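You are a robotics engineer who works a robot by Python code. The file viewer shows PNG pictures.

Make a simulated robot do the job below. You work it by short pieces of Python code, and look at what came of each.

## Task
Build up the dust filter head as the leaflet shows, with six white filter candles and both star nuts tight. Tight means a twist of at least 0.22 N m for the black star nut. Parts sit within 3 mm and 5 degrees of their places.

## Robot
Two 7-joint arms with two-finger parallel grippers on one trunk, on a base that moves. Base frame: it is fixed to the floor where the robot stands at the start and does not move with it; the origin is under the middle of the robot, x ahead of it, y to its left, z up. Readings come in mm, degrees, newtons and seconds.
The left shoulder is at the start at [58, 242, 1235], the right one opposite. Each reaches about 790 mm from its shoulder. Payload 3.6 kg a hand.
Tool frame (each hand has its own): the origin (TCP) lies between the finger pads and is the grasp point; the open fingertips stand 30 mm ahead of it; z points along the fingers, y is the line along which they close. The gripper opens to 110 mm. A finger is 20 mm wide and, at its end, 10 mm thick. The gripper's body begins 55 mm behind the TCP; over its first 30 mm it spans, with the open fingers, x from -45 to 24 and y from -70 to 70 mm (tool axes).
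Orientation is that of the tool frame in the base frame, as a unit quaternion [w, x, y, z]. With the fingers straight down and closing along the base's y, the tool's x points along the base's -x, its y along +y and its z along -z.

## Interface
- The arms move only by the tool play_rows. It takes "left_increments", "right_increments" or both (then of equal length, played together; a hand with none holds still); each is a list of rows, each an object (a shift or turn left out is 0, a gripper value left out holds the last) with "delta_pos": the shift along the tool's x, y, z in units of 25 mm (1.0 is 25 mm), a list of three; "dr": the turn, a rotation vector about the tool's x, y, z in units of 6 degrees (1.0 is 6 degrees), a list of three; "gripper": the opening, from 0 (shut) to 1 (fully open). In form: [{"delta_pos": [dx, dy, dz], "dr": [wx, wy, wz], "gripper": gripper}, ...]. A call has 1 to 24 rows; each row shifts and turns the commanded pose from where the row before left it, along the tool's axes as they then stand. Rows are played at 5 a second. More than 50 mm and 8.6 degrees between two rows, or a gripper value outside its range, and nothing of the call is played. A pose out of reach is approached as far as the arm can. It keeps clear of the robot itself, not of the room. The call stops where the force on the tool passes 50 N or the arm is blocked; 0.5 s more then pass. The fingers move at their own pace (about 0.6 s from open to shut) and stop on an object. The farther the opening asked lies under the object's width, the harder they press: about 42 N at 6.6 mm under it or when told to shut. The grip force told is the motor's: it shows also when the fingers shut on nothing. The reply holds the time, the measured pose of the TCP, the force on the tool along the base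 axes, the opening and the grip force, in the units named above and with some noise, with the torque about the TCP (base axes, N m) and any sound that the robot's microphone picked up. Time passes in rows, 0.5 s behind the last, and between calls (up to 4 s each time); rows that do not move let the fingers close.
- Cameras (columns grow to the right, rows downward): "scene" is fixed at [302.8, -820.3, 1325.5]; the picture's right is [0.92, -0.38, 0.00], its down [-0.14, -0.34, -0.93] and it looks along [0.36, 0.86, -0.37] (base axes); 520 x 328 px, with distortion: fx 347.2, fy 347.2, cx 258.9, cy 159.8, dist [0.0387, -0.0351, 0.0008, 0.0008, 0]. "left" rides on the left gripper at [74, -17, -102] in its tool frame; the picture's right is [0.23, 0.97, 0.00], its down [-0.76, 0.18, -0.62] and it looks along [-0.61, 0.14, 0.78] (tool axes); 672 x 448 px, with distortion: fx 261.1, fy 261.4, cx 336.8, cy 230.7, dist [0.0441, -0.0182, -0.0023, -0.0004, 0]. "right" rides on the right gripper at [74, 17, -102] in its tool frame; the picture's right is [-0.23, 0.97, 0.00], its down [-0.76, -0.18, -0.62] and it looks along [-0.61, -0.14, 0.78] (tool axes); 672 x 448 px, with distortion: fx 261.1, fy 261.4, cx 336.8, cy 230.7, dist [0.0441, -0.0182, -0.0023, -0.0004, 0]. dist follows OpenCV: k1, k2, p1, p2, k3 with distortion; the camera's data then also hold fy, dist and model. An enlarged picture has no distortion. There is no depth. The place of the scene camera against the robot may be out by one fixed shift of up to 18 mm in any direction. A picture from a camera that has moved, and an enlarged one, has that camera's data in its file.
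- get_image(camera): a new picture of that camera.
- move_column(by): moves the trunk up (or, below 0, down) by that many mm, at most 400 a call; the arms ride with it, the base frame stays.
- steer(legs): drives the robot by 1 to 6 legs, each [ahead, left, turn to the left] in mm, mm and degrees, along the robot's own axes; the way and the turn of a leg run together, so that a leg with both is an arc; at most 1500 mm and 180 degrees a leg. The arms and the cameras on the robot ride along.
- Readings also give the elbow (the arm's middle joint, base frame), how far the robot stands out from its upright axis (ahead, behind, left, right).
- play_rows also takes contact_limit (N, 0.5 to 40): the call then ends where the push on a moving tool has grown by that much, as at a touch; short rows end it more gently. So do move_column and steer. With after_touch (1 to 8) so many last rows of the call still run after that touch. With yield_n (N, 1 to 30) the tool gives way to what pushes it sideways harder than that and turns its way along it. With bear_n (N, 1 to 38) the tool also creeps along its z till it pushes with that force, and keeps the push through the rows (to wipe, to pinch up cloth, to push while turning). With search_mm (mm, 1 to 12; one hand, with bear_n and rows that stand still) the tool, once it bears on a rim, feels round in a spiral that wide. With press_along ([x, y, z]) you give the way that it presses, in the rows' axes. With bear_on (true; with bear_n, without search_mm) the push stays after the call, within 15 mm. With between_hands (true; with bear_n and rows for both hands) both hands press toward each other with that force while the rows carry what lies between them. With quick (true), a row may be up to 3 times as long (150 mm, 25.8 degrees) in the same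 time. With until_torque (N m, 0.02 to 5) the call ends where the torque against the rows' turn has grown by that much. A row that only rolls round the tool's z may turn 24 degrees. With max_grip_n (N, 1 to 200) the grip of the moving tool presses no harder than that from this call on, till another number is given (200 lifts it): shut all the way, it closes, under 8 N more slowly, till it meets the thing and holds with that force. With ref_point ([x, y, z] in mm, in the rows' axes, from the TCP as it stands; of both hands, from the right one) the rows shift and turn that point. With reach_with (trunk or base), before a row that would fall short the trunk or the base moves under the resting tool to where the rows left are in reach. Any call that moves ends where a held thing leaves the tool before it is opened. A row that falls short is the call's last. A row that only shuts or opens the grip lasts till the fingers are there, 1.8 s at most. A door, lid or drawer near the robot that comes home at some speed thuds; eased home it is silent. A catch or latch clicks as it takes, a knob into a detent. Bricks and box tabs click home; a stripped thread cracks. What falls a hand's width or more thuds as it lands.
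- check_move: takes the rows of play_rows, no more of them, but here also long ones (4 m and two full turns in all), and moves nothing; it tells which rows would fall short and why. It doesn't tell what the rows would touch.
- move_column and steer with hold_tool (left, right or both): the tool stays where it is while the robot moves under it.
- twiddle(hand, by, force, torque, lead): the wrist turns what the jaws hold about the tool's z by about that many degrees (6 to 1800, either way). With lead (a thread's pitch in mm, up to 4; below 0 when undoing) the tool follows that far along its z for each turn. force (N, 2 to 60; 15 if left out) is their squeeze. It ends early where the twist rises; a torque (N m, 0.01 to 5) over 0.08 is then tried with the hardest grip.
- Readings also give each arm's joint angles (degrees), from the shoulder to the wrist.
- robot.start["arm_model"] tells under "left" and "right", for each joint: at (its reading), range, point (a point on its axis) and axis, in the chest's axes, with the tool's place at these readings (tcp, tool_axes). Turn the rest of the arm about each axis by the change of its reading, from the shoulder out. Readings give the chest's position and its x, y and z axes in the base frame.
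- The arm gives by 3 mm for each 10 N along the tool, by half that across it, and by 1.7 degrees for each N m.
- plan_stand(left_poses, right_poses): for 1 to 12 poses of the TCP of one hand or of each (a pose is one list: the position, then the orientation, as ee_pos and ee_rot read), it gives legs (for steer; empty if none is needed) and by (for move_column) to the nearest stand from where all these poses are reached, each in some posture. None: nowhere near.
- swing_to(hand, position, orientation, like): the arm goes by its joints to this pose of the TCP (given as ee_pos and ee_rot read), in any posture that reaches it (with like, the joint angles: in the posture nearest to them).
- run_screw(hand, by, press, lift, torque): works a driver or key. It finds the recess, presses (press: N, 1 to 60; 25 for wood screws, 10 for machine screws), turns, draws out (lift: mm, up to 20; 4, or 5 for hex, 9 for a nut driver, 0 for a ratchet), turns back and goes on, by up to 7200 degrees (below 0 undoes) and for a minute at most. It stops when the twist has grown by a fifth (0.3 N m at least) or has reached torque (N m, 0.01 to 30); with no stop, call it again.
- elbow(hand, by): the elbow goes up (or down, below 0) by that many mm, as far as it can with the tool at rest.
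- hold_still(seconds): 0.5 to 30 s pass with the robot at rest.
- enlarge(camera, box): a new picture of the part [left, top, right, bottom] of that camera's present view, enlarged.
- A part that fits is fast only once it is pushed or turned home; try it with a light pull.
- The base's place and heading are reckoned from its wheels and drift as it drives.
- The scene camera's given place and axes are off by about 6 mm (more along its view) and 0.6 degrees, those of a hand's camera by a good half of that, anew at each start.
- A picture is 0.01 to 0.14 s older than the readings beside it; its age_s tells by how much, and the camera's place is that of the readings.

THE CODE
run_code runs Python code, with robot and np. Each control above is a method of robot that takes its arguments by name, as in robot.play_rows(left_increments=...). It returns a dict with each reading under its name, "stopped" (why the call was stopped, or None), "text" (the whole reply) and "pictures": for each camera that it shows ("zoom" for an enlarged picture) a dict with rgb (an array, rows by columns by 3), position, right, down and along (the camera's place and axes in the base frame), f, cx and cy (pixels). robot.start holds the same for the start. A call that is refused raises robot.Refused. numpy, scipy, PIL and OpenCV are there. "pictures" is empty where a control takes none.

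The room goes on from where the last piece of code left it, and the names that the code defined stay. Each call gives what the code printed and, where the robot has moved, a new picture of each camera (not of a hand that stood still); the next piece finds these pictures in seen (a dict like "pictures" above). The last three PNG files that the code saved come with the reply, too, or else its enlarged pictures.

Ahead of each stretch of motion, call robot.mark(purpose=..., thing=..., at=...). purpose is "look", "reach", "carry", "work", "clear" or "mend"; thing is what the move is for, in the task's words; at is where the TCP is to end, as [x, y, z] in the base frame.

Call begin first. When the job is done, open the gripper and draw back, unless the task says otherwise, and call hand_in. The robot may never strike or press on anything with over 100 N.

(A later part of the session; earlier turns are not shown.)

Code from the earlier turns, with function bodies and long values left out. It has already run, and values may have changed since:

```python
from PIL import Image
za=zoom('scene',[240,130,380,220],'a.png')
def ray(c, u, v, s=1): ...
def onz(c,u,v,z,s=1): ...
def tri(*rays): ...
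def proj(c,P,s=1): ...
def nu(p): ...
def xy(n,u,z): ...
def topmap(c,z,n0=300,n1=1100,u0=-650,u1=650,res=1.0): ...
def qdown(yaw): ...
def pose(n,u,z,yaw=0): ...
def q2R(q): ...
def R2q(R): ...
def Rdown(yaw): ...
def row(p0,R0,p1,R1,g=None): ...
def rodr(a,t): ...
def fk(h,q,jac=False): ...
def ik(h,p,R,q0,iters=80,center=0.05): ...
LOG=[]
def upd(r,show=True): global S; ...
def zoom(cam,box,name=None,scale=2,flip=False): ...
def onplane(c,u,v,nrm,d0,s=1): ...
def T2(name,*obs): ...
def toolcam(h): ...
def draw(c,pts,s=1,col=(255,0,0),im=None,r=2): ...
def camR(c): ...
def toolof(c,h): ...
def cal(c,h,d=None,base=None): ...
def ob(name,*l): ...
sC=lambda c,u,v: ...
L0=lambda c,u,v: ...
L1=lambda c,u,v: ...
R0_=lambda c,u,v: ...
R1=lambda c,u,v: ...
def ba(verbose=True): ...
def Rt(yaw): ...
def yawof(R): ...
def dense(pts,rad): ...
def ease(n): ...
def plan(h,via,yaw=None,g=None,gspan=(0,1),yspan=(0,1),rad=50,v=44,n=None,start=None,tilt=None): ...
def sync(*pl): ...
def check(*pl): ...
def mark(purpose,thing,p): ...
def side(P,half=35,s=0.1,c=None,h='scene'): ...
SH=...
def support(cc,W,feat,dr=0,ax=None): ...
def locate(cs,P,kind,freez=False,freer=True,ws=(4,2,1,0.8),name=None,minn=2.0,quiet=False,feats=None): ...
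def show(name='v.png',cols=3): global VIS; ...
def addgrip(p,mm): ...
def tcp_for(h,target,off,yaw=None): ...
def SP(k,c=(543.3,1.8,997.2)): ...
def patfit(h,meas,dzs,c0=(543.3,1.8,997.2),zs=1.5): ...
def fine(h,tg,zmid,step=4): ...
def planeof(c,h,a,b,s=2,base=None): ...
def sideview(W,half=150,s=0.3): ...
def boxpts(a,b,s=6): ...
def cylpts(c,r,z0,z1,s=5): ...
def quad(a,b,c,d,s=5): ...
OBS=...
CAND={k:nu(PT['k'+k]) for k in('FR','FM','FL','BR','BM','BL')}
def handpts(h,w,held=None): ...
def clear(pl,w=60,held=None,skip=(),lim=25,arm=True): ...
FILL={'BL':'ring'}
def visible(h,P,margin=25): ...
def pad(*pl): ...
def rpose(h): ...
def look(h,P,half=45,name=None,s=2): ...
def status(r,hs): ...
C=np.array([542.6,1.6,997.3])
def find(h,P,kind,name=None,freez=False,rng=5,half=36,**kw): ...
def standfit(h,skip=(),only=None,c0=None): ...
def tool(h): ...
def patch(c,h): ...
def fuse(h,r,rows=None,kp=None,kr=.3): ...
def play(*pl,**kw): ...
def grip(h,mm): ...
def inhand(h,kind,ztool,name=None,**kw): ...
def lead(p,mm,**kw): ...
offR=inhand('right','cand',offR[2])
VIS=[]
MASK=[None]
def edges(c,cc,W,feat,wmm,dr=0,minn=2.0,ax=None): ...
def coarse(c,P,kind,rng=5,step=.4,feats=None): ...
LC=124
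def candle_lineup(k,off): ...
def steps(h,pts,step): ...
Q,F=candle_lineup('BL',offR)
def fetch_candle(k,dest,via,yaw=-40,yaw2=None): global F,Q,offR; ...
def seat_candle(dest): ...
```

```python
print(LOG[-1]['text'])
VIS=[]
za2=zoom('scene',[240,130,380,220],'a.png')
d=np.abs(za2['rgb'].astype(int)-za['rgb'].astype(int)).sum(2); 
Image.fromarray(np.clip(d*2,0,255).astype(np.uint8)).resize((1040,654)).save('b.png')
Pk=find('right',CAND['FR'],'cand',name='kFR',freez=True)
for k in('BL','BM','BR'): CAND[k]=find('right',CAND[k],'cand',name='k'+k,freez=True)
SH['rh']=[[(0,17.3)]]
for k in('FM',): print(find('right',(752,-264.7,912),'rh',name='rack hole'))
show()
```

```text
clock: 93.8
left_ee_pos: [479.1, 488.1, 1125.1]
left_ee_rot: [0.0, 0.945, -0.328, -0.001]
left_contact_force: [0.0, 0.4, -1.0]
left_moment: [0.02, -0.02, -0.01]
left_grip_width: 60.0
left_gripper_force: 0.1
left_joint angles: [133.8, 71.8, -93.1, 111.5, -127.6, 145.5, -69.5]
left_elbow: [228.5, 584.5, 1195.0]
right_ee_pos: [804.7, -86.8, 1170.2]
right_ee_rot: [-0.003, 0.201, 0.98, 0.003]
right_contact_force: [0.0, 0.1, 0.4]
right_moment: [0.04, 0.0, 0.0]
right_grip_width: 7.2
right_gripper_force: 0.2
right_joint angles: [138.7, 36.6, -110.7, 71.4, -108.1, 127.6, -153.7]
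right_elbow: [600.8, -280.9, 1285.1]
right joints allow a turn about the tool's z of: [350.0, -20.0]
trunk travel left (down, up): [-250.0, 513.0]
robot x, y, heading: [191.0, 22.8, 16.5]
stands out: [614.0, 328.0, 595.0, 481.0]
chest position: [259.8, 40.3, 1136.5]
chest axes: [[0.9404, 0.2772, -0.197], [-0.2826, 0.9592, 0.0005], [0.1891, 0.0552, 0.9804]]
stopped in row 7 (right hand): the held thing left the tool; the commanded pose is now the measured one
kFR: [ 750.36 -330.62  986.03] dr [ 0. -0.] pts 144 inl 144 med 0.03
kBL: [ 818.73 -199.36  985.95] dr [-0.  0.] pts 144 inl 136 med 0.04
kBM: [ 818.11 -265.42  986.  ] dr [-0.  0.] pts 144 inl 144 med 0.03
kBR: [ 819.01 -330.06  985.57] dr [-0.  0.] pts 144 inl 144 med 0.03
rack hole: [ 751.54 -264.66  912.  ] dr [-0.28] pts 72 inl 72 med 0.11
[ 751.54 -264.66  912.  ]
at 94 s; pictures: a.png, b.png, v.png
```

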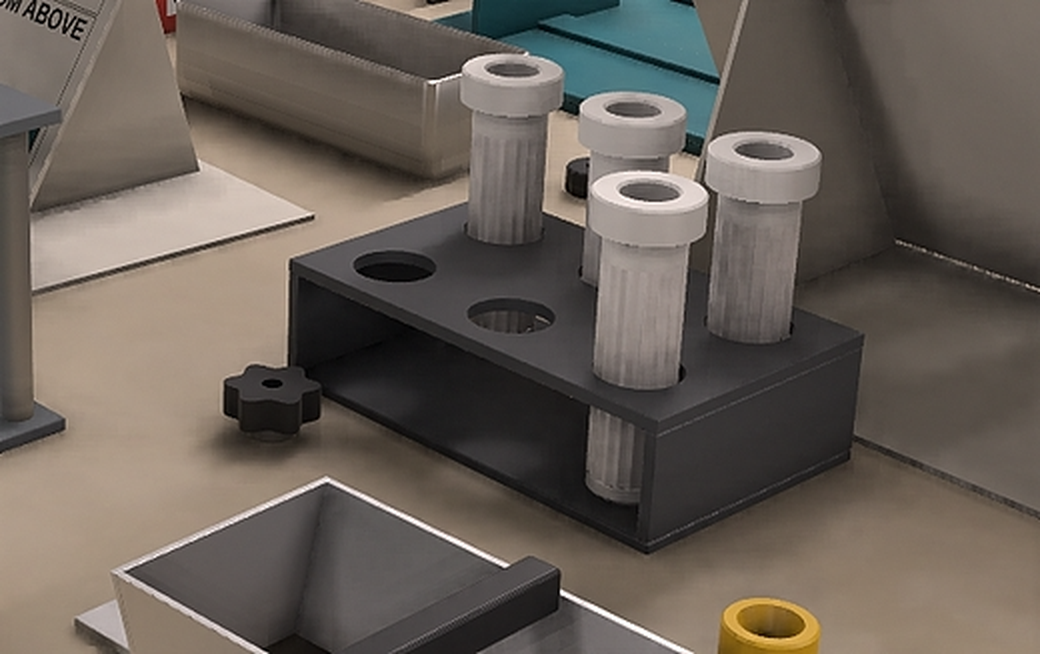

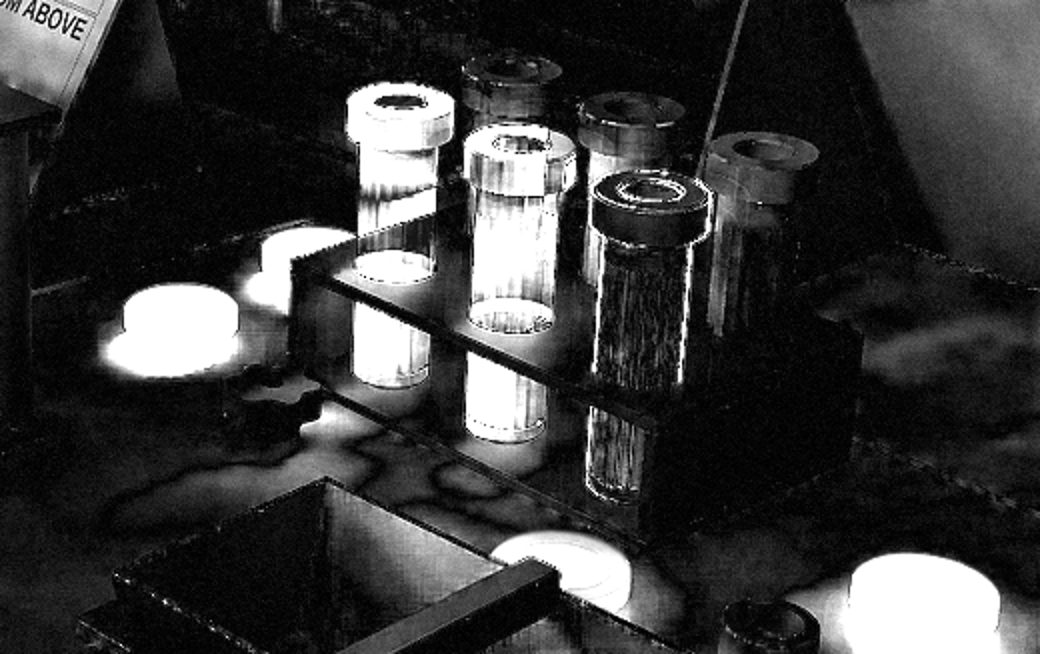

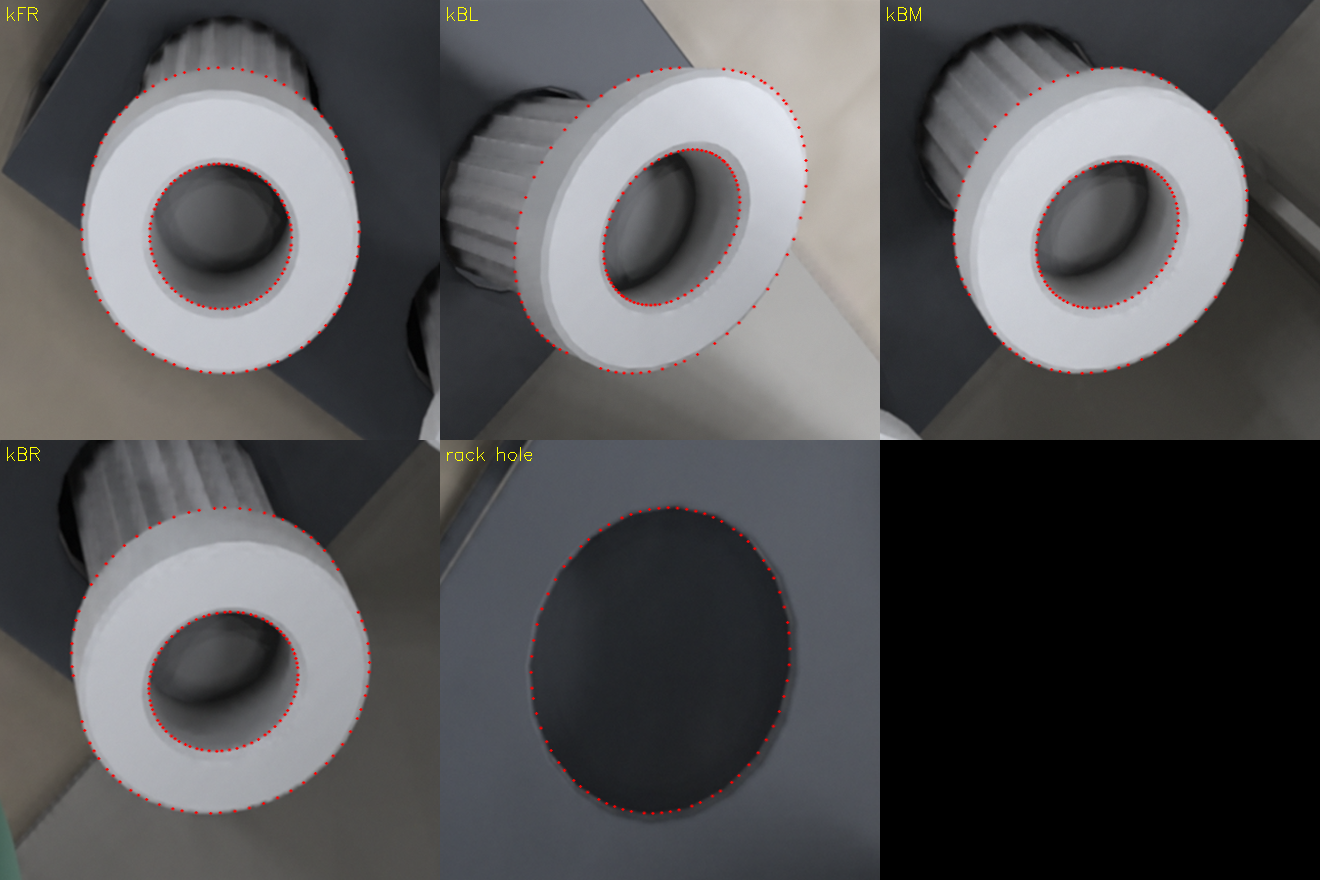

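```python
def grip_candle(k,Pk,purpose='reach'):
    global offR
    pr=addgrip(plan('right',[(Pk[0],Pk[1],Pk[2]+18.3)],v=16),0)
    mark(purpose,'white filter candle',pr['end']); r=play(pr,max_grip_n=35); assert 38<r['right_grip_width']<44
    offR=inhand('right','cand',18.3); VIS.pop(); OBS.pop('k'+k,None)
def draw_candle(shift=(0,0)):
    p=nu(tool('right')[0]); pr=steps('right',[p+[*shift,8],p+[*shift,60]],[8,9])
    mark('carry','white filter candle',pr['end']); r=play(pr,contact_limit=9); return r
def carry_candle(dest,via,yaw2):
    global offR,Q,F
    tg=tcp_for('right',SP(dest,C)+[0,0,9+14+LC],offR,yaw2); p=nu(tool('right')[0])
    pr=plan('right',[(p[0],p[1],1185)]+[(a,b,1185) for a,b in via]+[(tg[0],tg[1],1185),tg],yaw=yaw2,yspan=(.3,.85),rad=[55]+[40]*len(via)+[16],v=38)
    ok=check(pr); cl=clear(pr,43,held=(16,19,19+LC),skip=('rack',)); assert ok and min(v[0] for v in cl.values())>8
    mark('carry','white filter candle',pr['end']); r=play(pr); assert not r['stopped']
    offR=inhand('right','cand',offR[2]); VIS.pop()
    Q,F=candle_lineup(dest,offR); show()
pr=plan('right',[(Pk[0],Pk[1],1100),(Pk[0],Pk[1],1033)],g=54,yaw=-40)
mark('mend','white filter candle',pr['end']); r=play(pr)
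Pk=find('right',Pk,'cand',name='kFR',freez=True)
grip_candle('FR',Pk,'mend')
r=draw_candle((.6,0))
o=inhand('right','cand',offR[2]); show()
```

```text
right: tcp [ 751.53 -330.64 1033.5 ] yaw -39.98 tilt [-0.06 -0.05] F [-0.2, -0.8, 0.6] M [0.01, 0.0, 0.0] w 53.5 gf 0.0 q [123.3, 44.8, -107.4, 84.1, -109.8, 109.4, -138.8] elbow [ 504. -479. 1216.]
t 95.4 stopped: None chest [ 259.78  -34.42 1136.1 ] []
kFR: [ 750.81 -331.22  986.19] dr [ 0. -0.] pts 143 inl 143 med 0.03
right: tcp [ 750.37 -331.41 1004.38] yaw -39.95 tilt [-0.06 -0.01] F [0.4, -0.1, 1.7] M [0.04, 0.0, 0.0] w 41.0 gf 33.1 q [120.0, 46.0, -107.2, 85.8, -110.4, 105.7, -136.4] elbow [ 502. -483. 1201.]
t 96.9 stopped: None chest [ 259.62  -34.26 1136.1 ] []
right held: [ 750.61 -331.87  986.18] dr [0. 0.] pts 121 inl 120 med 0.05
right offset in tool [-0.48 -0.22 18.19]
right: tcp [ 750.79 -331.36 1064.3 ] yaw -39.97 tilt [-0.04  0.01] F [-0.2, 0.0, 0.1] M [-0.03, 0.0, 0.0] w 41.0 gf 32.3 q [126.9, 43.8, -107.9, 82.0, -109.3, 113.4, -141.9] elbow [ 501. -475. 1233.]
t 99.8 stopped: None chest [ 259.69  -34.39 1136.1 ] []
right held: [ 751.04 -331.84 1046.08] dr [ 0. -0.] pts 121 inl 120 med 0.05
right offset in tool [-0.5  -0.23 18.23]
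at 100 s; pictures: scene, right, v.png
```

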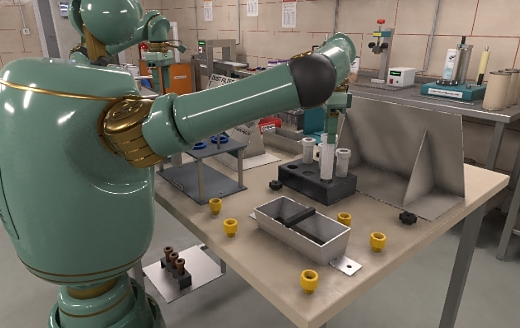

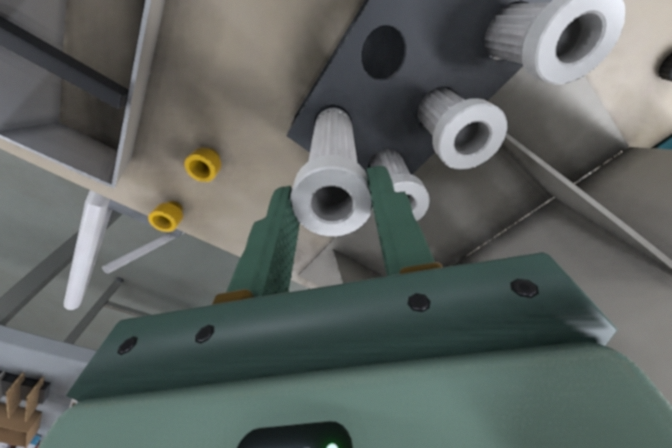

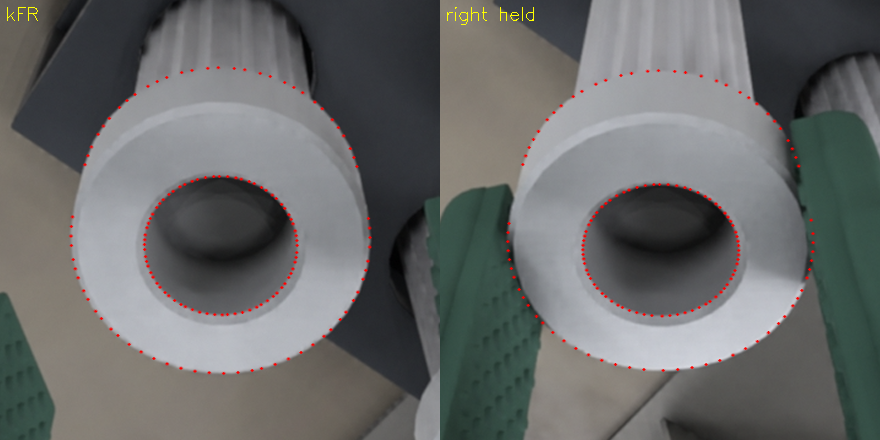

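```python
carry_candle('FM',[(620,-130)],-40)
```

```text
17 rows: every row is in reach
right clearance {'sFM': (13.0, 17), 'stand': (22.5, 17)} q [137.   6. -81. 102. -90. 114. -78.]
right: tcp [ 505.79    2.5  1162.39] yaw -39.97 tilt [-0.05 -0.01] F [0.2, -0.5, -0.8] M [0.02, 0.0, 0.02] w 41.0 gf 32.4 q [133.7, 5.5, -78.4, 102.2, -95.1, 118.0, -78.4] elbow [ 538. -281. 1304.]
t 103.7 stopped: None chest [ 259.5   -34.33 1136.4 ] []
right held: [ 506.07    2.   1144.23] dr [ 0. -0.] pts 124 inl 123 med 0.05
right offset in tool [-0.53 -0.21 18.17]
ring FM: [ 503.55    1.55 1006.3 ] dr [-0.  0.] pts 66 inl 63 med 0.09
foot: [ 506.7     3.32 1022.23] dr [-0.  0.] pts 62 inl 54 med 0.08
foot off the axis [0.38 1.3 ] ring - foot [-3.15 -1.78]
at 104 s; pictures: scene, right, v.png
```

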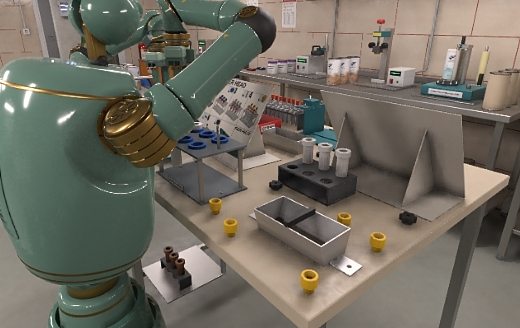

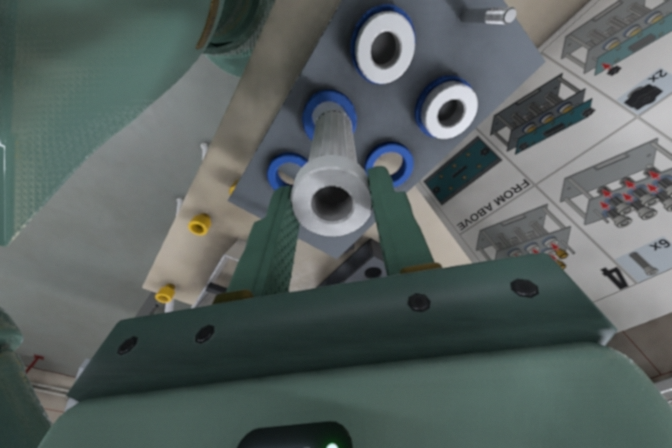

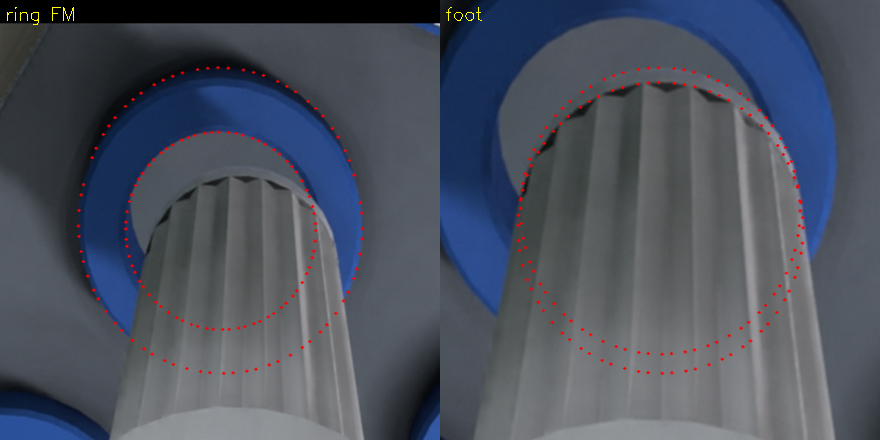

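```python
def fetch_candle(k,dest,via,yaw=-40,yaw2=None):
    p=nu(tool('right')[0]); Pk=CAND[k]
    pr=plan('right',[(p[0],p[1],1110 if p[0]<560 else 1090),(Pk[0],Pk[1],1090),(Pk[0],Pk[1],1033)],yaw=yaw,yspan=(.2,.8),rad=[28,40])
    ok=check(pr); cl=clear(pr,54); assert ok and min(v[0] for kk,v in cl.items() if v[1]>1)>8
    mark('reach','white filter candle',pr['end']); r=play(lead(pr,54)); assert not r['stopped']
    Pk=find('right',(Pk[0],Pk[1],986),'cand',name='k'+k,freez=True); assert abs(Pk[2]-986)<2.5
    grip_candle(k,Pk)
    r=draw_candle(); assert not r['stopped']
    carry_candle(dest,via,yaw if yaw2 is None else yaw2)
if seat_candle('FM'): fetch_candle('BL','BM',[])
```

```text
right: tcp [ 502.73    0.55 1128.25] yaw -39.98 tilt [-0.03 -0.02] F [0.9, 0.0, -1.1] M [-0.02, 0.0, -0.02] w 41.0 gf 32.9 q [129.7, 6.1, -79.5, 107.6, -96.8, 114.1, -73.1] elbow [ 549. -284. 1285.]
t 105.5 stopped: None chest [ 259.62  -34.26 1136.3 ] []
right: tcp [ 502.67    2.27 1039.97] yaw -39.97 tilt [-0.05 -0.02] F [0.8, 0.2, 0.6] M [0.03, -0.02, -0.03] w 41.0 gf 32.8 q [118.8, 5.0, -85.7, 115.3, -105.4, 106.1, -63.6] elbow [ 572. -278. 1234.]
t 107.3 stopped: None chest [ 258.81  -35.9  1139.6 ] []
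right held: [ 502.95    1.68 1021.57] dr [ 0. -0.] pts 124 inl 124 med 0.07
right offset in tool [-0.59 -0.29 18.4 ]
13 rows: every row is in reach
right clearance {'stand': (15.0, 1), 'sFR': (15.8, 1), 'sFM': (5.6, 1), 'sFL': (13.6, 1), 'cFL': (15.9, 1), 'cFM': (4.9, 1), 'kBM': (20.9, 13), 'kBL': (17.0, 13)} q [ 118.   18. -108.   57. -104.  108. -138.]
right: tcp [ 817.61 -200.07 1034.65] yaw -39.98 tilt [ 0.04 -0.02] F [0.8, -0.5, 0.6] M [0.01, 0.0, -0.03] w 53.7 gf 0.1 q [118.5, 18.2, -107.2, 57.9, -104.8, 108.6, -138.2] elbow [ 569. -351. 1218.]
t 110.7 stopped: None chest [ 258.91  -35.93 1139.6 ] []
kBL: [ 819.67 -199.15  986.19] dr [ 0. -0.] pts 143 inl 142 med 0.04
right: tcp [ 819.43 -199.32 1004.17] yaw -39.95 tilt [ 0.06 -0.02] F [1.0, 0.6, 0.1] M [0.01, -0.01, 0.0] w 41.3 gf 32.4 q [115.1, 18.6, -105.4, 58.8, -106.9, 106.3, -136.1] elbow [ 574. -352. 1196.]
t 112.5 stopped: None chest [ 260.31  -35.1  1137.1 ] []
right held: [ 820.08 -200.09  987.65] dr [0. 0.] pts 123 inl 123 med 0.06
right offset in tool [-0.98 -0.16 16.52]
right: tcp [ 819.84 -199.08 1063.75] yaw -39.95 tilt [ 0.04 -0.02] F [-0.9, 0.7, -0.5] M [0.01, 0.01, 0.02] w 41.3 gf 31.9 q [121.3, 16.1, -106.9, 53.8, -105.5, 113.4, -142.6] elbow [ 570. -338. 1228.]
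t 115.6 stopped: None chest [ 260.28  -35.2  1137.1 ] []
14 rows: every row is in reach
right clearance {'sBM': (11.3, 14), 'stand': (20.8, 14)} q [136.   6. -89.  90. -94. 116. -93.]
right: tcp [ 580.79    2.16 1159.38] yaw -39.98 tilt [ 0.03 -0.03] F [0.2, -0.1, -0.7] M [-0.01, 0.0, 0.03] w 41.3 gf 31.8 q [133.2, 5.6, -85.9, 90.0, -98.2, 119.0, -93.4] elbow [ 541. -279. 1301.]
t 118.8 stopped: None chest [ 259.28  -34.37 1137.5 ] []
right held: [ 581.46    1.38 1142.87] dr [0. 0.] pts 125 inl 123 med 0.04
right offset in tool [-1.01 -0.16 16.51]
ring BM: [ 579.83    2.2  1006.3 ] dr [-0.  0.] pts 65 inl 61 med 0.09
foot: [ 580.72    0.97 1020.87] dr [-0.  0.] pts 61 inl 58 med 0.05
foot off the axis [ 0.36 -0.72] ring - foot [-0.9   1.23]
at 119 s; pictures: scene, right, v.png
```

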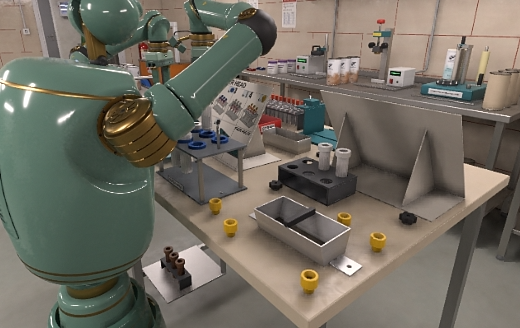

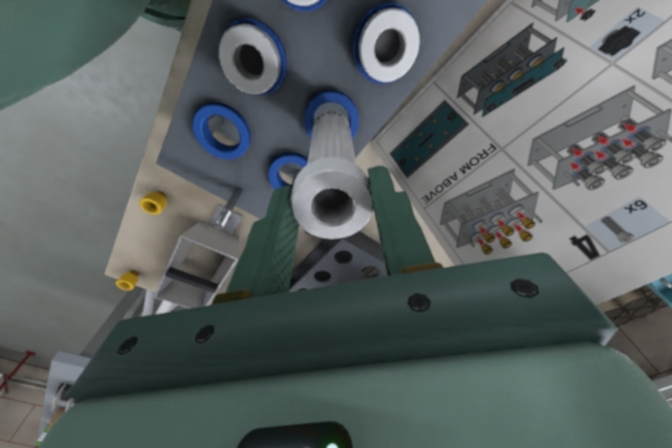

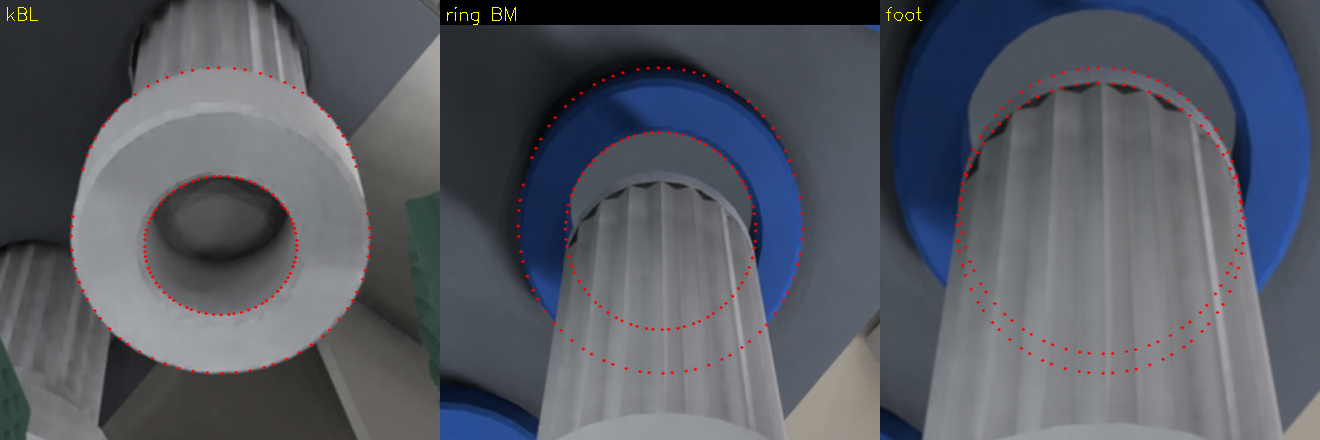

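```python
def seat_candle(dest):
    p=nu(tool('right')[0]); a=p+[*(Q-F)[:2],0]; e=tcp_for('right',(Q[0],Q[1],1021.3),offR); e[2]=max(e[2],1039.6)
    pr=steps('right',[a-[0,0,7],a-[0,0,34]],[8,5.5])
    mark('carry','white filter candle',xy(*e)); r=play(pr,contact_limit=8)
    if r['stopped']: print('STOPPED'); return False
    pr=plan('right',[e],v=20); r=play(pr)
    o=inhand('right','cand',offR[2]); VIS.pop(); FILL[dest]='cand'; OBS['c'+dest]=cylpts(SP(dest,C),21.5,1007,1020.5); return not r['stopped']
if seat_candle('BM'): fetch_candle('BM','FR',[(620,-90)])
```

```text
right: tcp [ 580.55    3.43 1143.4 ] yaw -39.95 tilt [ 0.07 -0.07] F [0.6, -1.2, -0.2] M [-0.02, 0.02, -0.02] w 41.3 gf 32.1 q [131.4, 5.5, -86.2, 91.8, -98.9, 117.0, -91.1] elbow [ 546. -279. 1296.]
t 120.4 stopped: stopped in row 5 (right hand): the force on the tool changed by as much as was asked; the commanded pose now lies on the row's line, as far along as the tool got chest [ 259.12  -34.53 1137.6 ] []
STOPPED
at 120 s; pictures: scene, right
```

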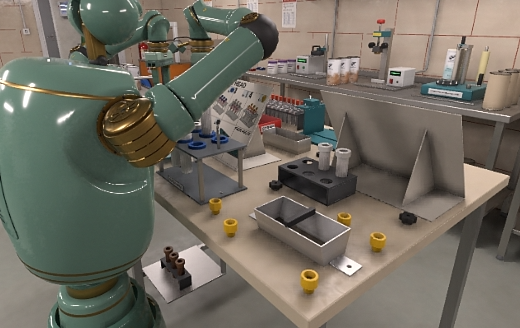

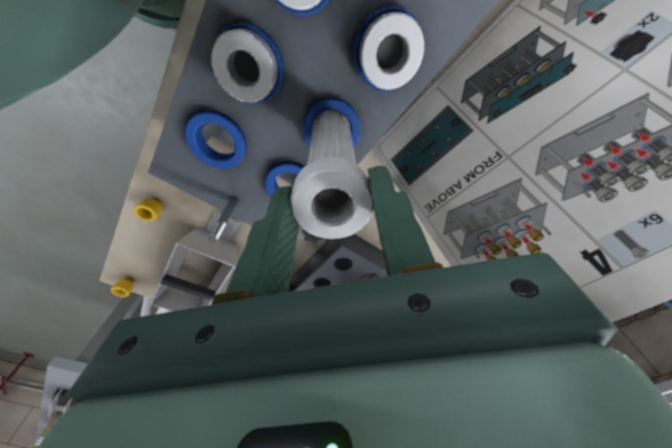

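```python
ck=look('right',SP('BM',C)+[0,0,12],36,'a.png')
zoom('scene',[180,112,230,145],'b.png')
o=inhand('right','cand',offR[2]); VIS=[]
MASK[0]=-.1; Q=find('right',SP('BM',C)+[0,0,9],'ring'); MASK[0]=None; show()
```

```text
right held: [ 581.22    2.63 1126.9 ] dr [-0.  0.] pts 125 inl 124 med 0.05
right offset in tool [-1.01 -0.16 16.5 ]
ring: [ 581.13    1.71 1006.3 ] dr [-0.23  0.02] pts 64 inl 61 med 0.07
at 120 s; pictures: a.png, b.png, v.png
```

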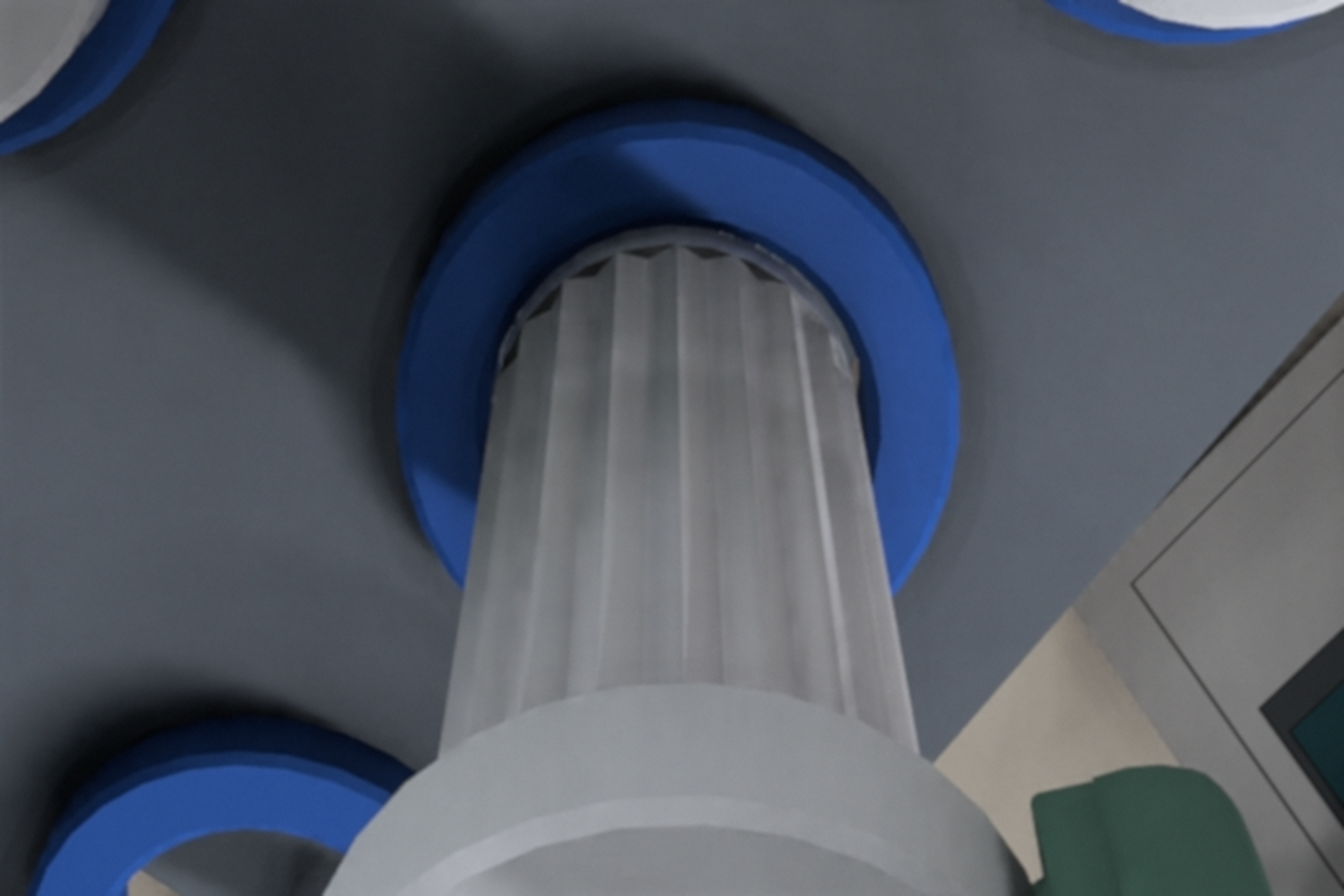

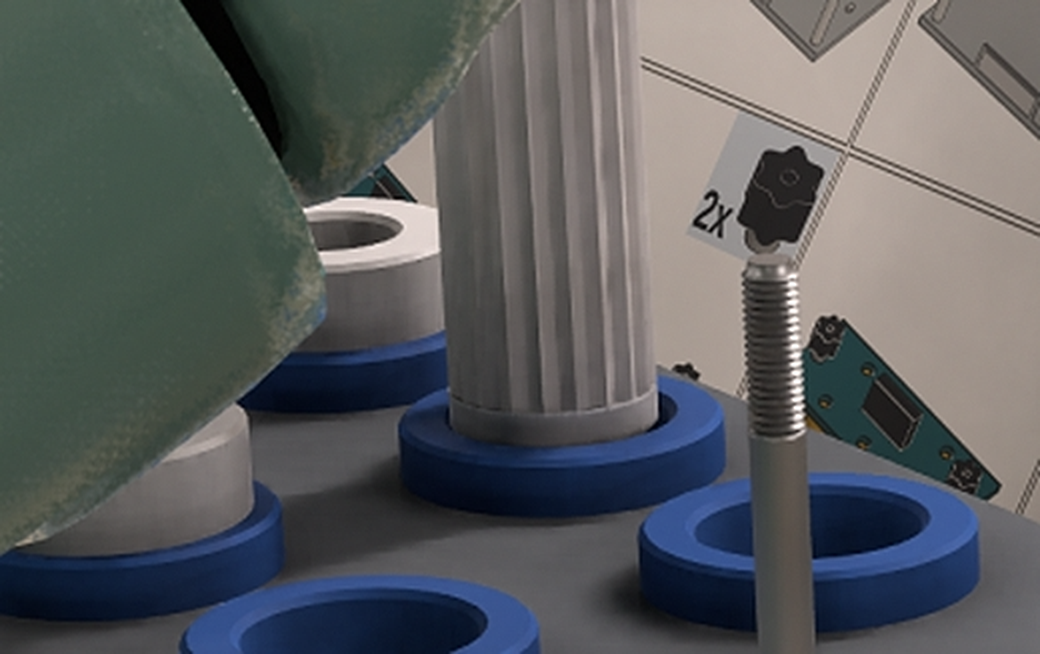

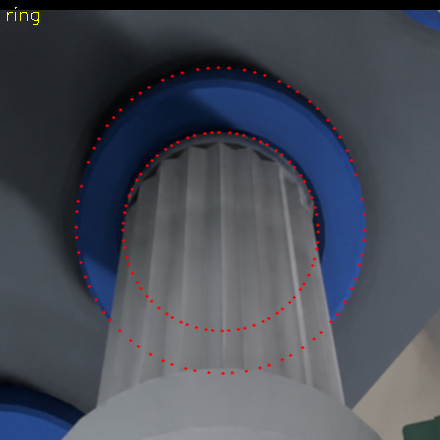

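```python
FB=nu(Rt(-40).apply([.9,0,0]))
def seat_candle(dest):
    p=nu(tool('right')[0]); a=p+[*(Q-F-FB)[:2],0]; e=tcp_for('right',(Q[0],Q[1],1021.3),offR)-FB*.5; e[2]=max(e[2],1039.6)
    pr=steps('right',[a-[0,0,7],a-[0,0,34]],[8,5.5])
    mark('carry','white filter candle',xy(*e)); r=play(pr,contact_limit=8)
    if r['stopped']: print('STOPPED'); return False
    return finish_candle(dest,e)
def finish_candle(dest,e):
    pr=plan('right',[e],v=20); r=play(pr)
    o=inhand('right','cand',offR[2]); VIS.pop(); FILL[dest]='cand'; OBS['c'+dest]=cylpts(SP(dest,C),21.5,1007,1020.5); return not r['stopped']
p=nu(tool('right')[0]); a=p-FB*1.1; e=tcp_for('right',(Q[0],Q[1],1021.3),offR)-FB*.5; e[2]=max(e[2],1039.6)
pr=steps('right',[a-[0,0,.5],a-[0,0,18]],[3,5])
mark('carry','white filter candle',xy(*e)); r=play(pr,contact_limit=8)
if not r['stopped'] and finish_candle('BM',e): fetch_candle('BM','FR',[(620,-90)])
```

```text
right: tcp [ 580.8     3.23 1125.44] yaw -40.10 tilt [-0.09 -0.  ] F [0.0, -0.6, -0.6] M [-0.03, -0.02, 0.0] w 41.3 gf 32.3 q [129.3, 6.0, -86.4, 94.5, -99.9, 114.7, -87.7] elbow [ 552. -282. 1281.]
t 121.9 stopped: None chest [ 259.44  -34.52 1137.5 ] []
right: tcp [ 580.89    2.22 1039.97] yaw -40.18 tilt [-0.06 -0.02] F [0.2, -0.1, -0.8] M [0.05, -0.02, -0.02] w 41.3 gf 32.1 q [119.9, 6.7, -90.9, 102.1, -105.3, 105.6, -78.6] elbow [ 574. -285. 1236.]
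t 123.6 stopped: None chest [ 259.5   -34.33 1137.5 ] []
right held: [ 581.31    1.78 1023.44] dr [-0.  0.] pts 125 inl 125 med 0.07
right offset in tool [-0.6  -0.08 16.53]
13 rows: every row is in reach
right clearance {'stand': (14.6, 1), 'sBR': (15.3, 1), 'sBM': (5.3, 1), 'sBL': (14.2, 1), 'cBL': (16.5, 1), 'cBM': (4.8, 1), 'kBR': (20.0, 13), 'kBM': (16.9, 13)} q [ 120.   26. -109.   60. -105.  108. -144.]
right: tcp [ 817.08 -264.9  1032.55] yaw -39.95 tilt [ 0.06 -0.02] F [-0.3, -0.3, -0.6] M [-0.01, 0.04, 0.03] w 54.3 gf 0.2 q [120.1, 25.8, -109.7, 60.6, -104.5, 108.1, -143.5] elbow [ 556. -391. 1218.]
t 127.1 stopped: None chest [ 259.5   -34.65 1137.5 ] []
kBM: [ 818.77 -265.55  985.91] dr [ 0. -0.] pts 144 inl 144 med 0.04
right: tcp [ 818.82 -265.35 1003.93] yaw -39.90 tilt [-0.04 -0.01] F [0.6, 0.6, 0.7] M [-0.01, 0.0, 0.0] w 41.5 gf 33.9 q [116.9, 26.7, -109.0, 62.2, -104.8, 104.1, -140.7] elbow [ 559. -392. 1204.]
t 128.7 stopped: None chest [ 259.31  -34.59 1137.6 ] []
right held: [ 818.92 -265.73  986.64] dr [ 0. -0.] pts 125 inl 121 med 0.05
right offset in tool [-0.32 -0.23 17.29]
right: tcp [ 818.88 -265.6  1063.79] yaw -39.88 tilt [-0.04  0.02] F [-1.1, 0.4, 0.0] M [0.03, 0.01, 0.01] w 40.7 gf 33.5 q [123.1, 24.2, -110.7, 57.0, -103.7, 111.8, -147.6] elbow [ 553. -380. 1232.]
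t 131.6 stopped: None chest [ 259.5   -34.65 1137.5 ] []
16 rows: every row is in reach
right clearance {'studR': (24.6, 13), 'sFR': (12.1, 16), 'stand': (21.6, 16)} q [137.  19. -81. 114. -89. 115. -80.]
right: tcp [ 504.81  -67.08 1162.01] yaw -40.09 tilt [-0.03  0.03] F [-0.5, 0.5, -1.6] M [-0.01, 0.02, 0.02] w 40.7 gf 33.5 q [134.5, 18.7, -78.8, 113.3, -91.7, 117.6, -79.8] elbow [ 529. -352. 1308.]
t 135.2 stopped: None chest [ 259.44  -34.52 1137.4 ] []
right held: [ 504.88  -67.36 1139.61] dr [ 0. -0.] pts 123 inl 121 med 0.04
right offset in tool [-0.25 -0.18 22.41]
ring FR: [ 505.18  -68.54 1006.3 ] dr [-0.  0.] pts 65 inl 59 med 0.12
foot: [ 505.02  -66.58 1017.61] dr [-0.  0.] pts 61 inl 52 med 0.11
foot off the axis [0.33 0.63] ring - foot [ 0.16 -1.95]
at 135 s; pictures: scene, right, v.png
```

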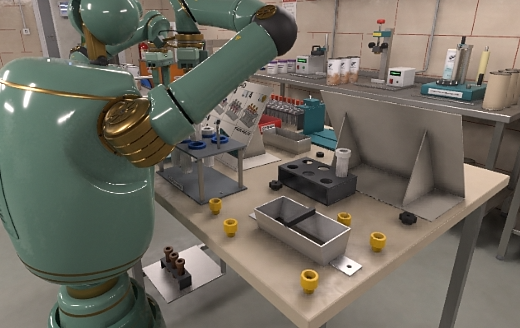

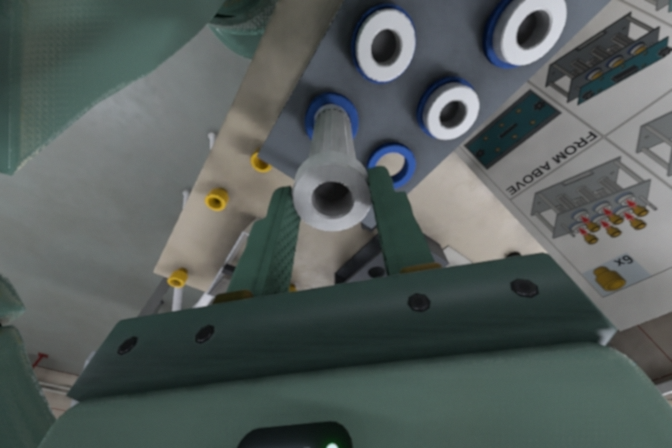

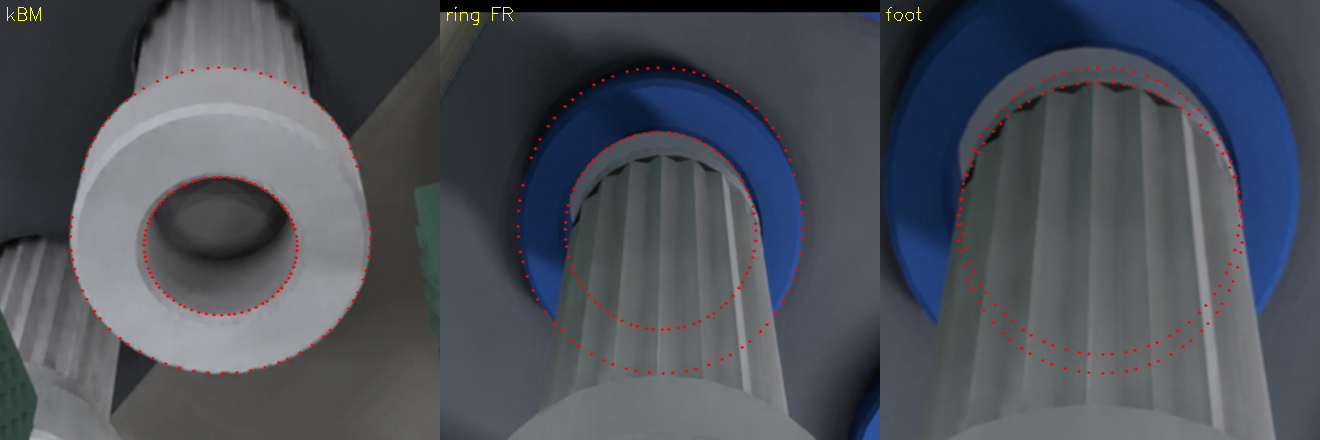

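```python
p=nu(tool('right')[0]); a=p+[*(Q-F-FB)[:2],0]; e=tcp_for('right',(Q[0],Q[1],1021.0),offR)-FB*.5
pr=steps('right',[a-[0,0,3],a-[0,0,29]],[8,5.5])
mark('carry','white filter candle',xy(*e)); r=play(pr,contact_limit=8)
if not r['stopped'] and finish_candle('FR',e):
    p=nu(tool('right')[0]); Pk=CAND['BR']
    pr=plan('right',[(p[0],p[1],1115),(Pk[0],Pk[1],1100),(Pk[0],Pk[1],1033)],yaw=-40,yspan=(.2,.8),rad=[28,40])
    ok=check(pr); cl=clear(pr,54); assert ok and min(v[0] for kk,v in cl.items() if v[1]>1)>8
    mark('reach','white filter candle',pr['end']); r=play(lead(pr,54))
    Pk=find('right',(Pk[0],Pk[1],986),'cand',name='kBR',freez=True)
    for P in [(751.6,-330.7,912),(751.8,-264.7,912),(818.4,-265.3,912)]: find('right',P,'rh',name='rack hole')
    look('right',(819,-331,912),30,'a.png'); show()
```

```text
right: tcp [ 505.75  -69.74 1133.09] yaw -40.12 tilt [-0.04  0.07] F [-1.1, -0.3, 0.0] M [0.01, 0.01, 0.0] w 40.7 gf 33.7 q [131.0, 19.6, -80.0, 117.5, -93.5, 114.2, -76.2] elbow [ 536. -351. 1287.]
t 136.8 stopped: None chest [ 259.47  -34.43 1137.4 ] []
right: tcp [ 505.22  -68.21 1043.59] yaw -40.19 tilt [-0.04  0.04] F [0.4, 0.2, -0.4] M [0.02, 0.0, 0.0] w 40.7 gf 33.3 q [121.3, 18.9, -86.6, 126.0, -101.8, 104.6, -65.9] elbow [ 564. -353. 1242.]
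t 138.7 stopped: None chest [ 259.44  -34.52 1137.4 ] []
right held: [ 505.29  -68.48 1021.15] dr [ 0. -0.] pts 125 inl 125 med 0.04
right offset in tool [-0.24 -0.17 22.44]
14 rows: every row is in reach
right clearance {'stand': (18.6, 1), 'sFR': (9.3, 1), 'sFM': (17.0, 1), 'cFM': (17.6, 1), 'cFR': (4.9, 1), 'studR': (17.8, 4), 'kBR': (16.8, 14)} q [ 120.   32. -111.   58. -106.  109. -152.]
right: tcp [ 819.89 -330.09 1033.1 ] yaw -39.89 tilt [0.06 0.  ] F [0.3, 1.0, -0.7] M [0.0, 0.0, 0.03] w 53.6 gf 0.1 q [120.1, 31.2, -110.9, 57.9, -106.0, 109.3, -152.3] elbow [ 544. -417. 1214.]
t 142.4 stopped: None chest [ 259.5   -34.65 1137.4 ] []
kBR: [ 818.73 -329.61  986.11] dr [ 0. -0.] pts 143 inl 142 med 0.03
rack hole: [ 751.24 -330.18  912.  ] dr [0.19] pts 72 inl 67 med 0.07
rack hole: [ 752.43 -264.03  912.  ] dr [-0.37] pts 24 inl 24 med 0.07
rack hole: [ 818.54 -264.51  912.  ] dr [0.26] pts 72 inl 55 med 0.11
at 142 s; pictures: scene, right, a.png, v.png
```

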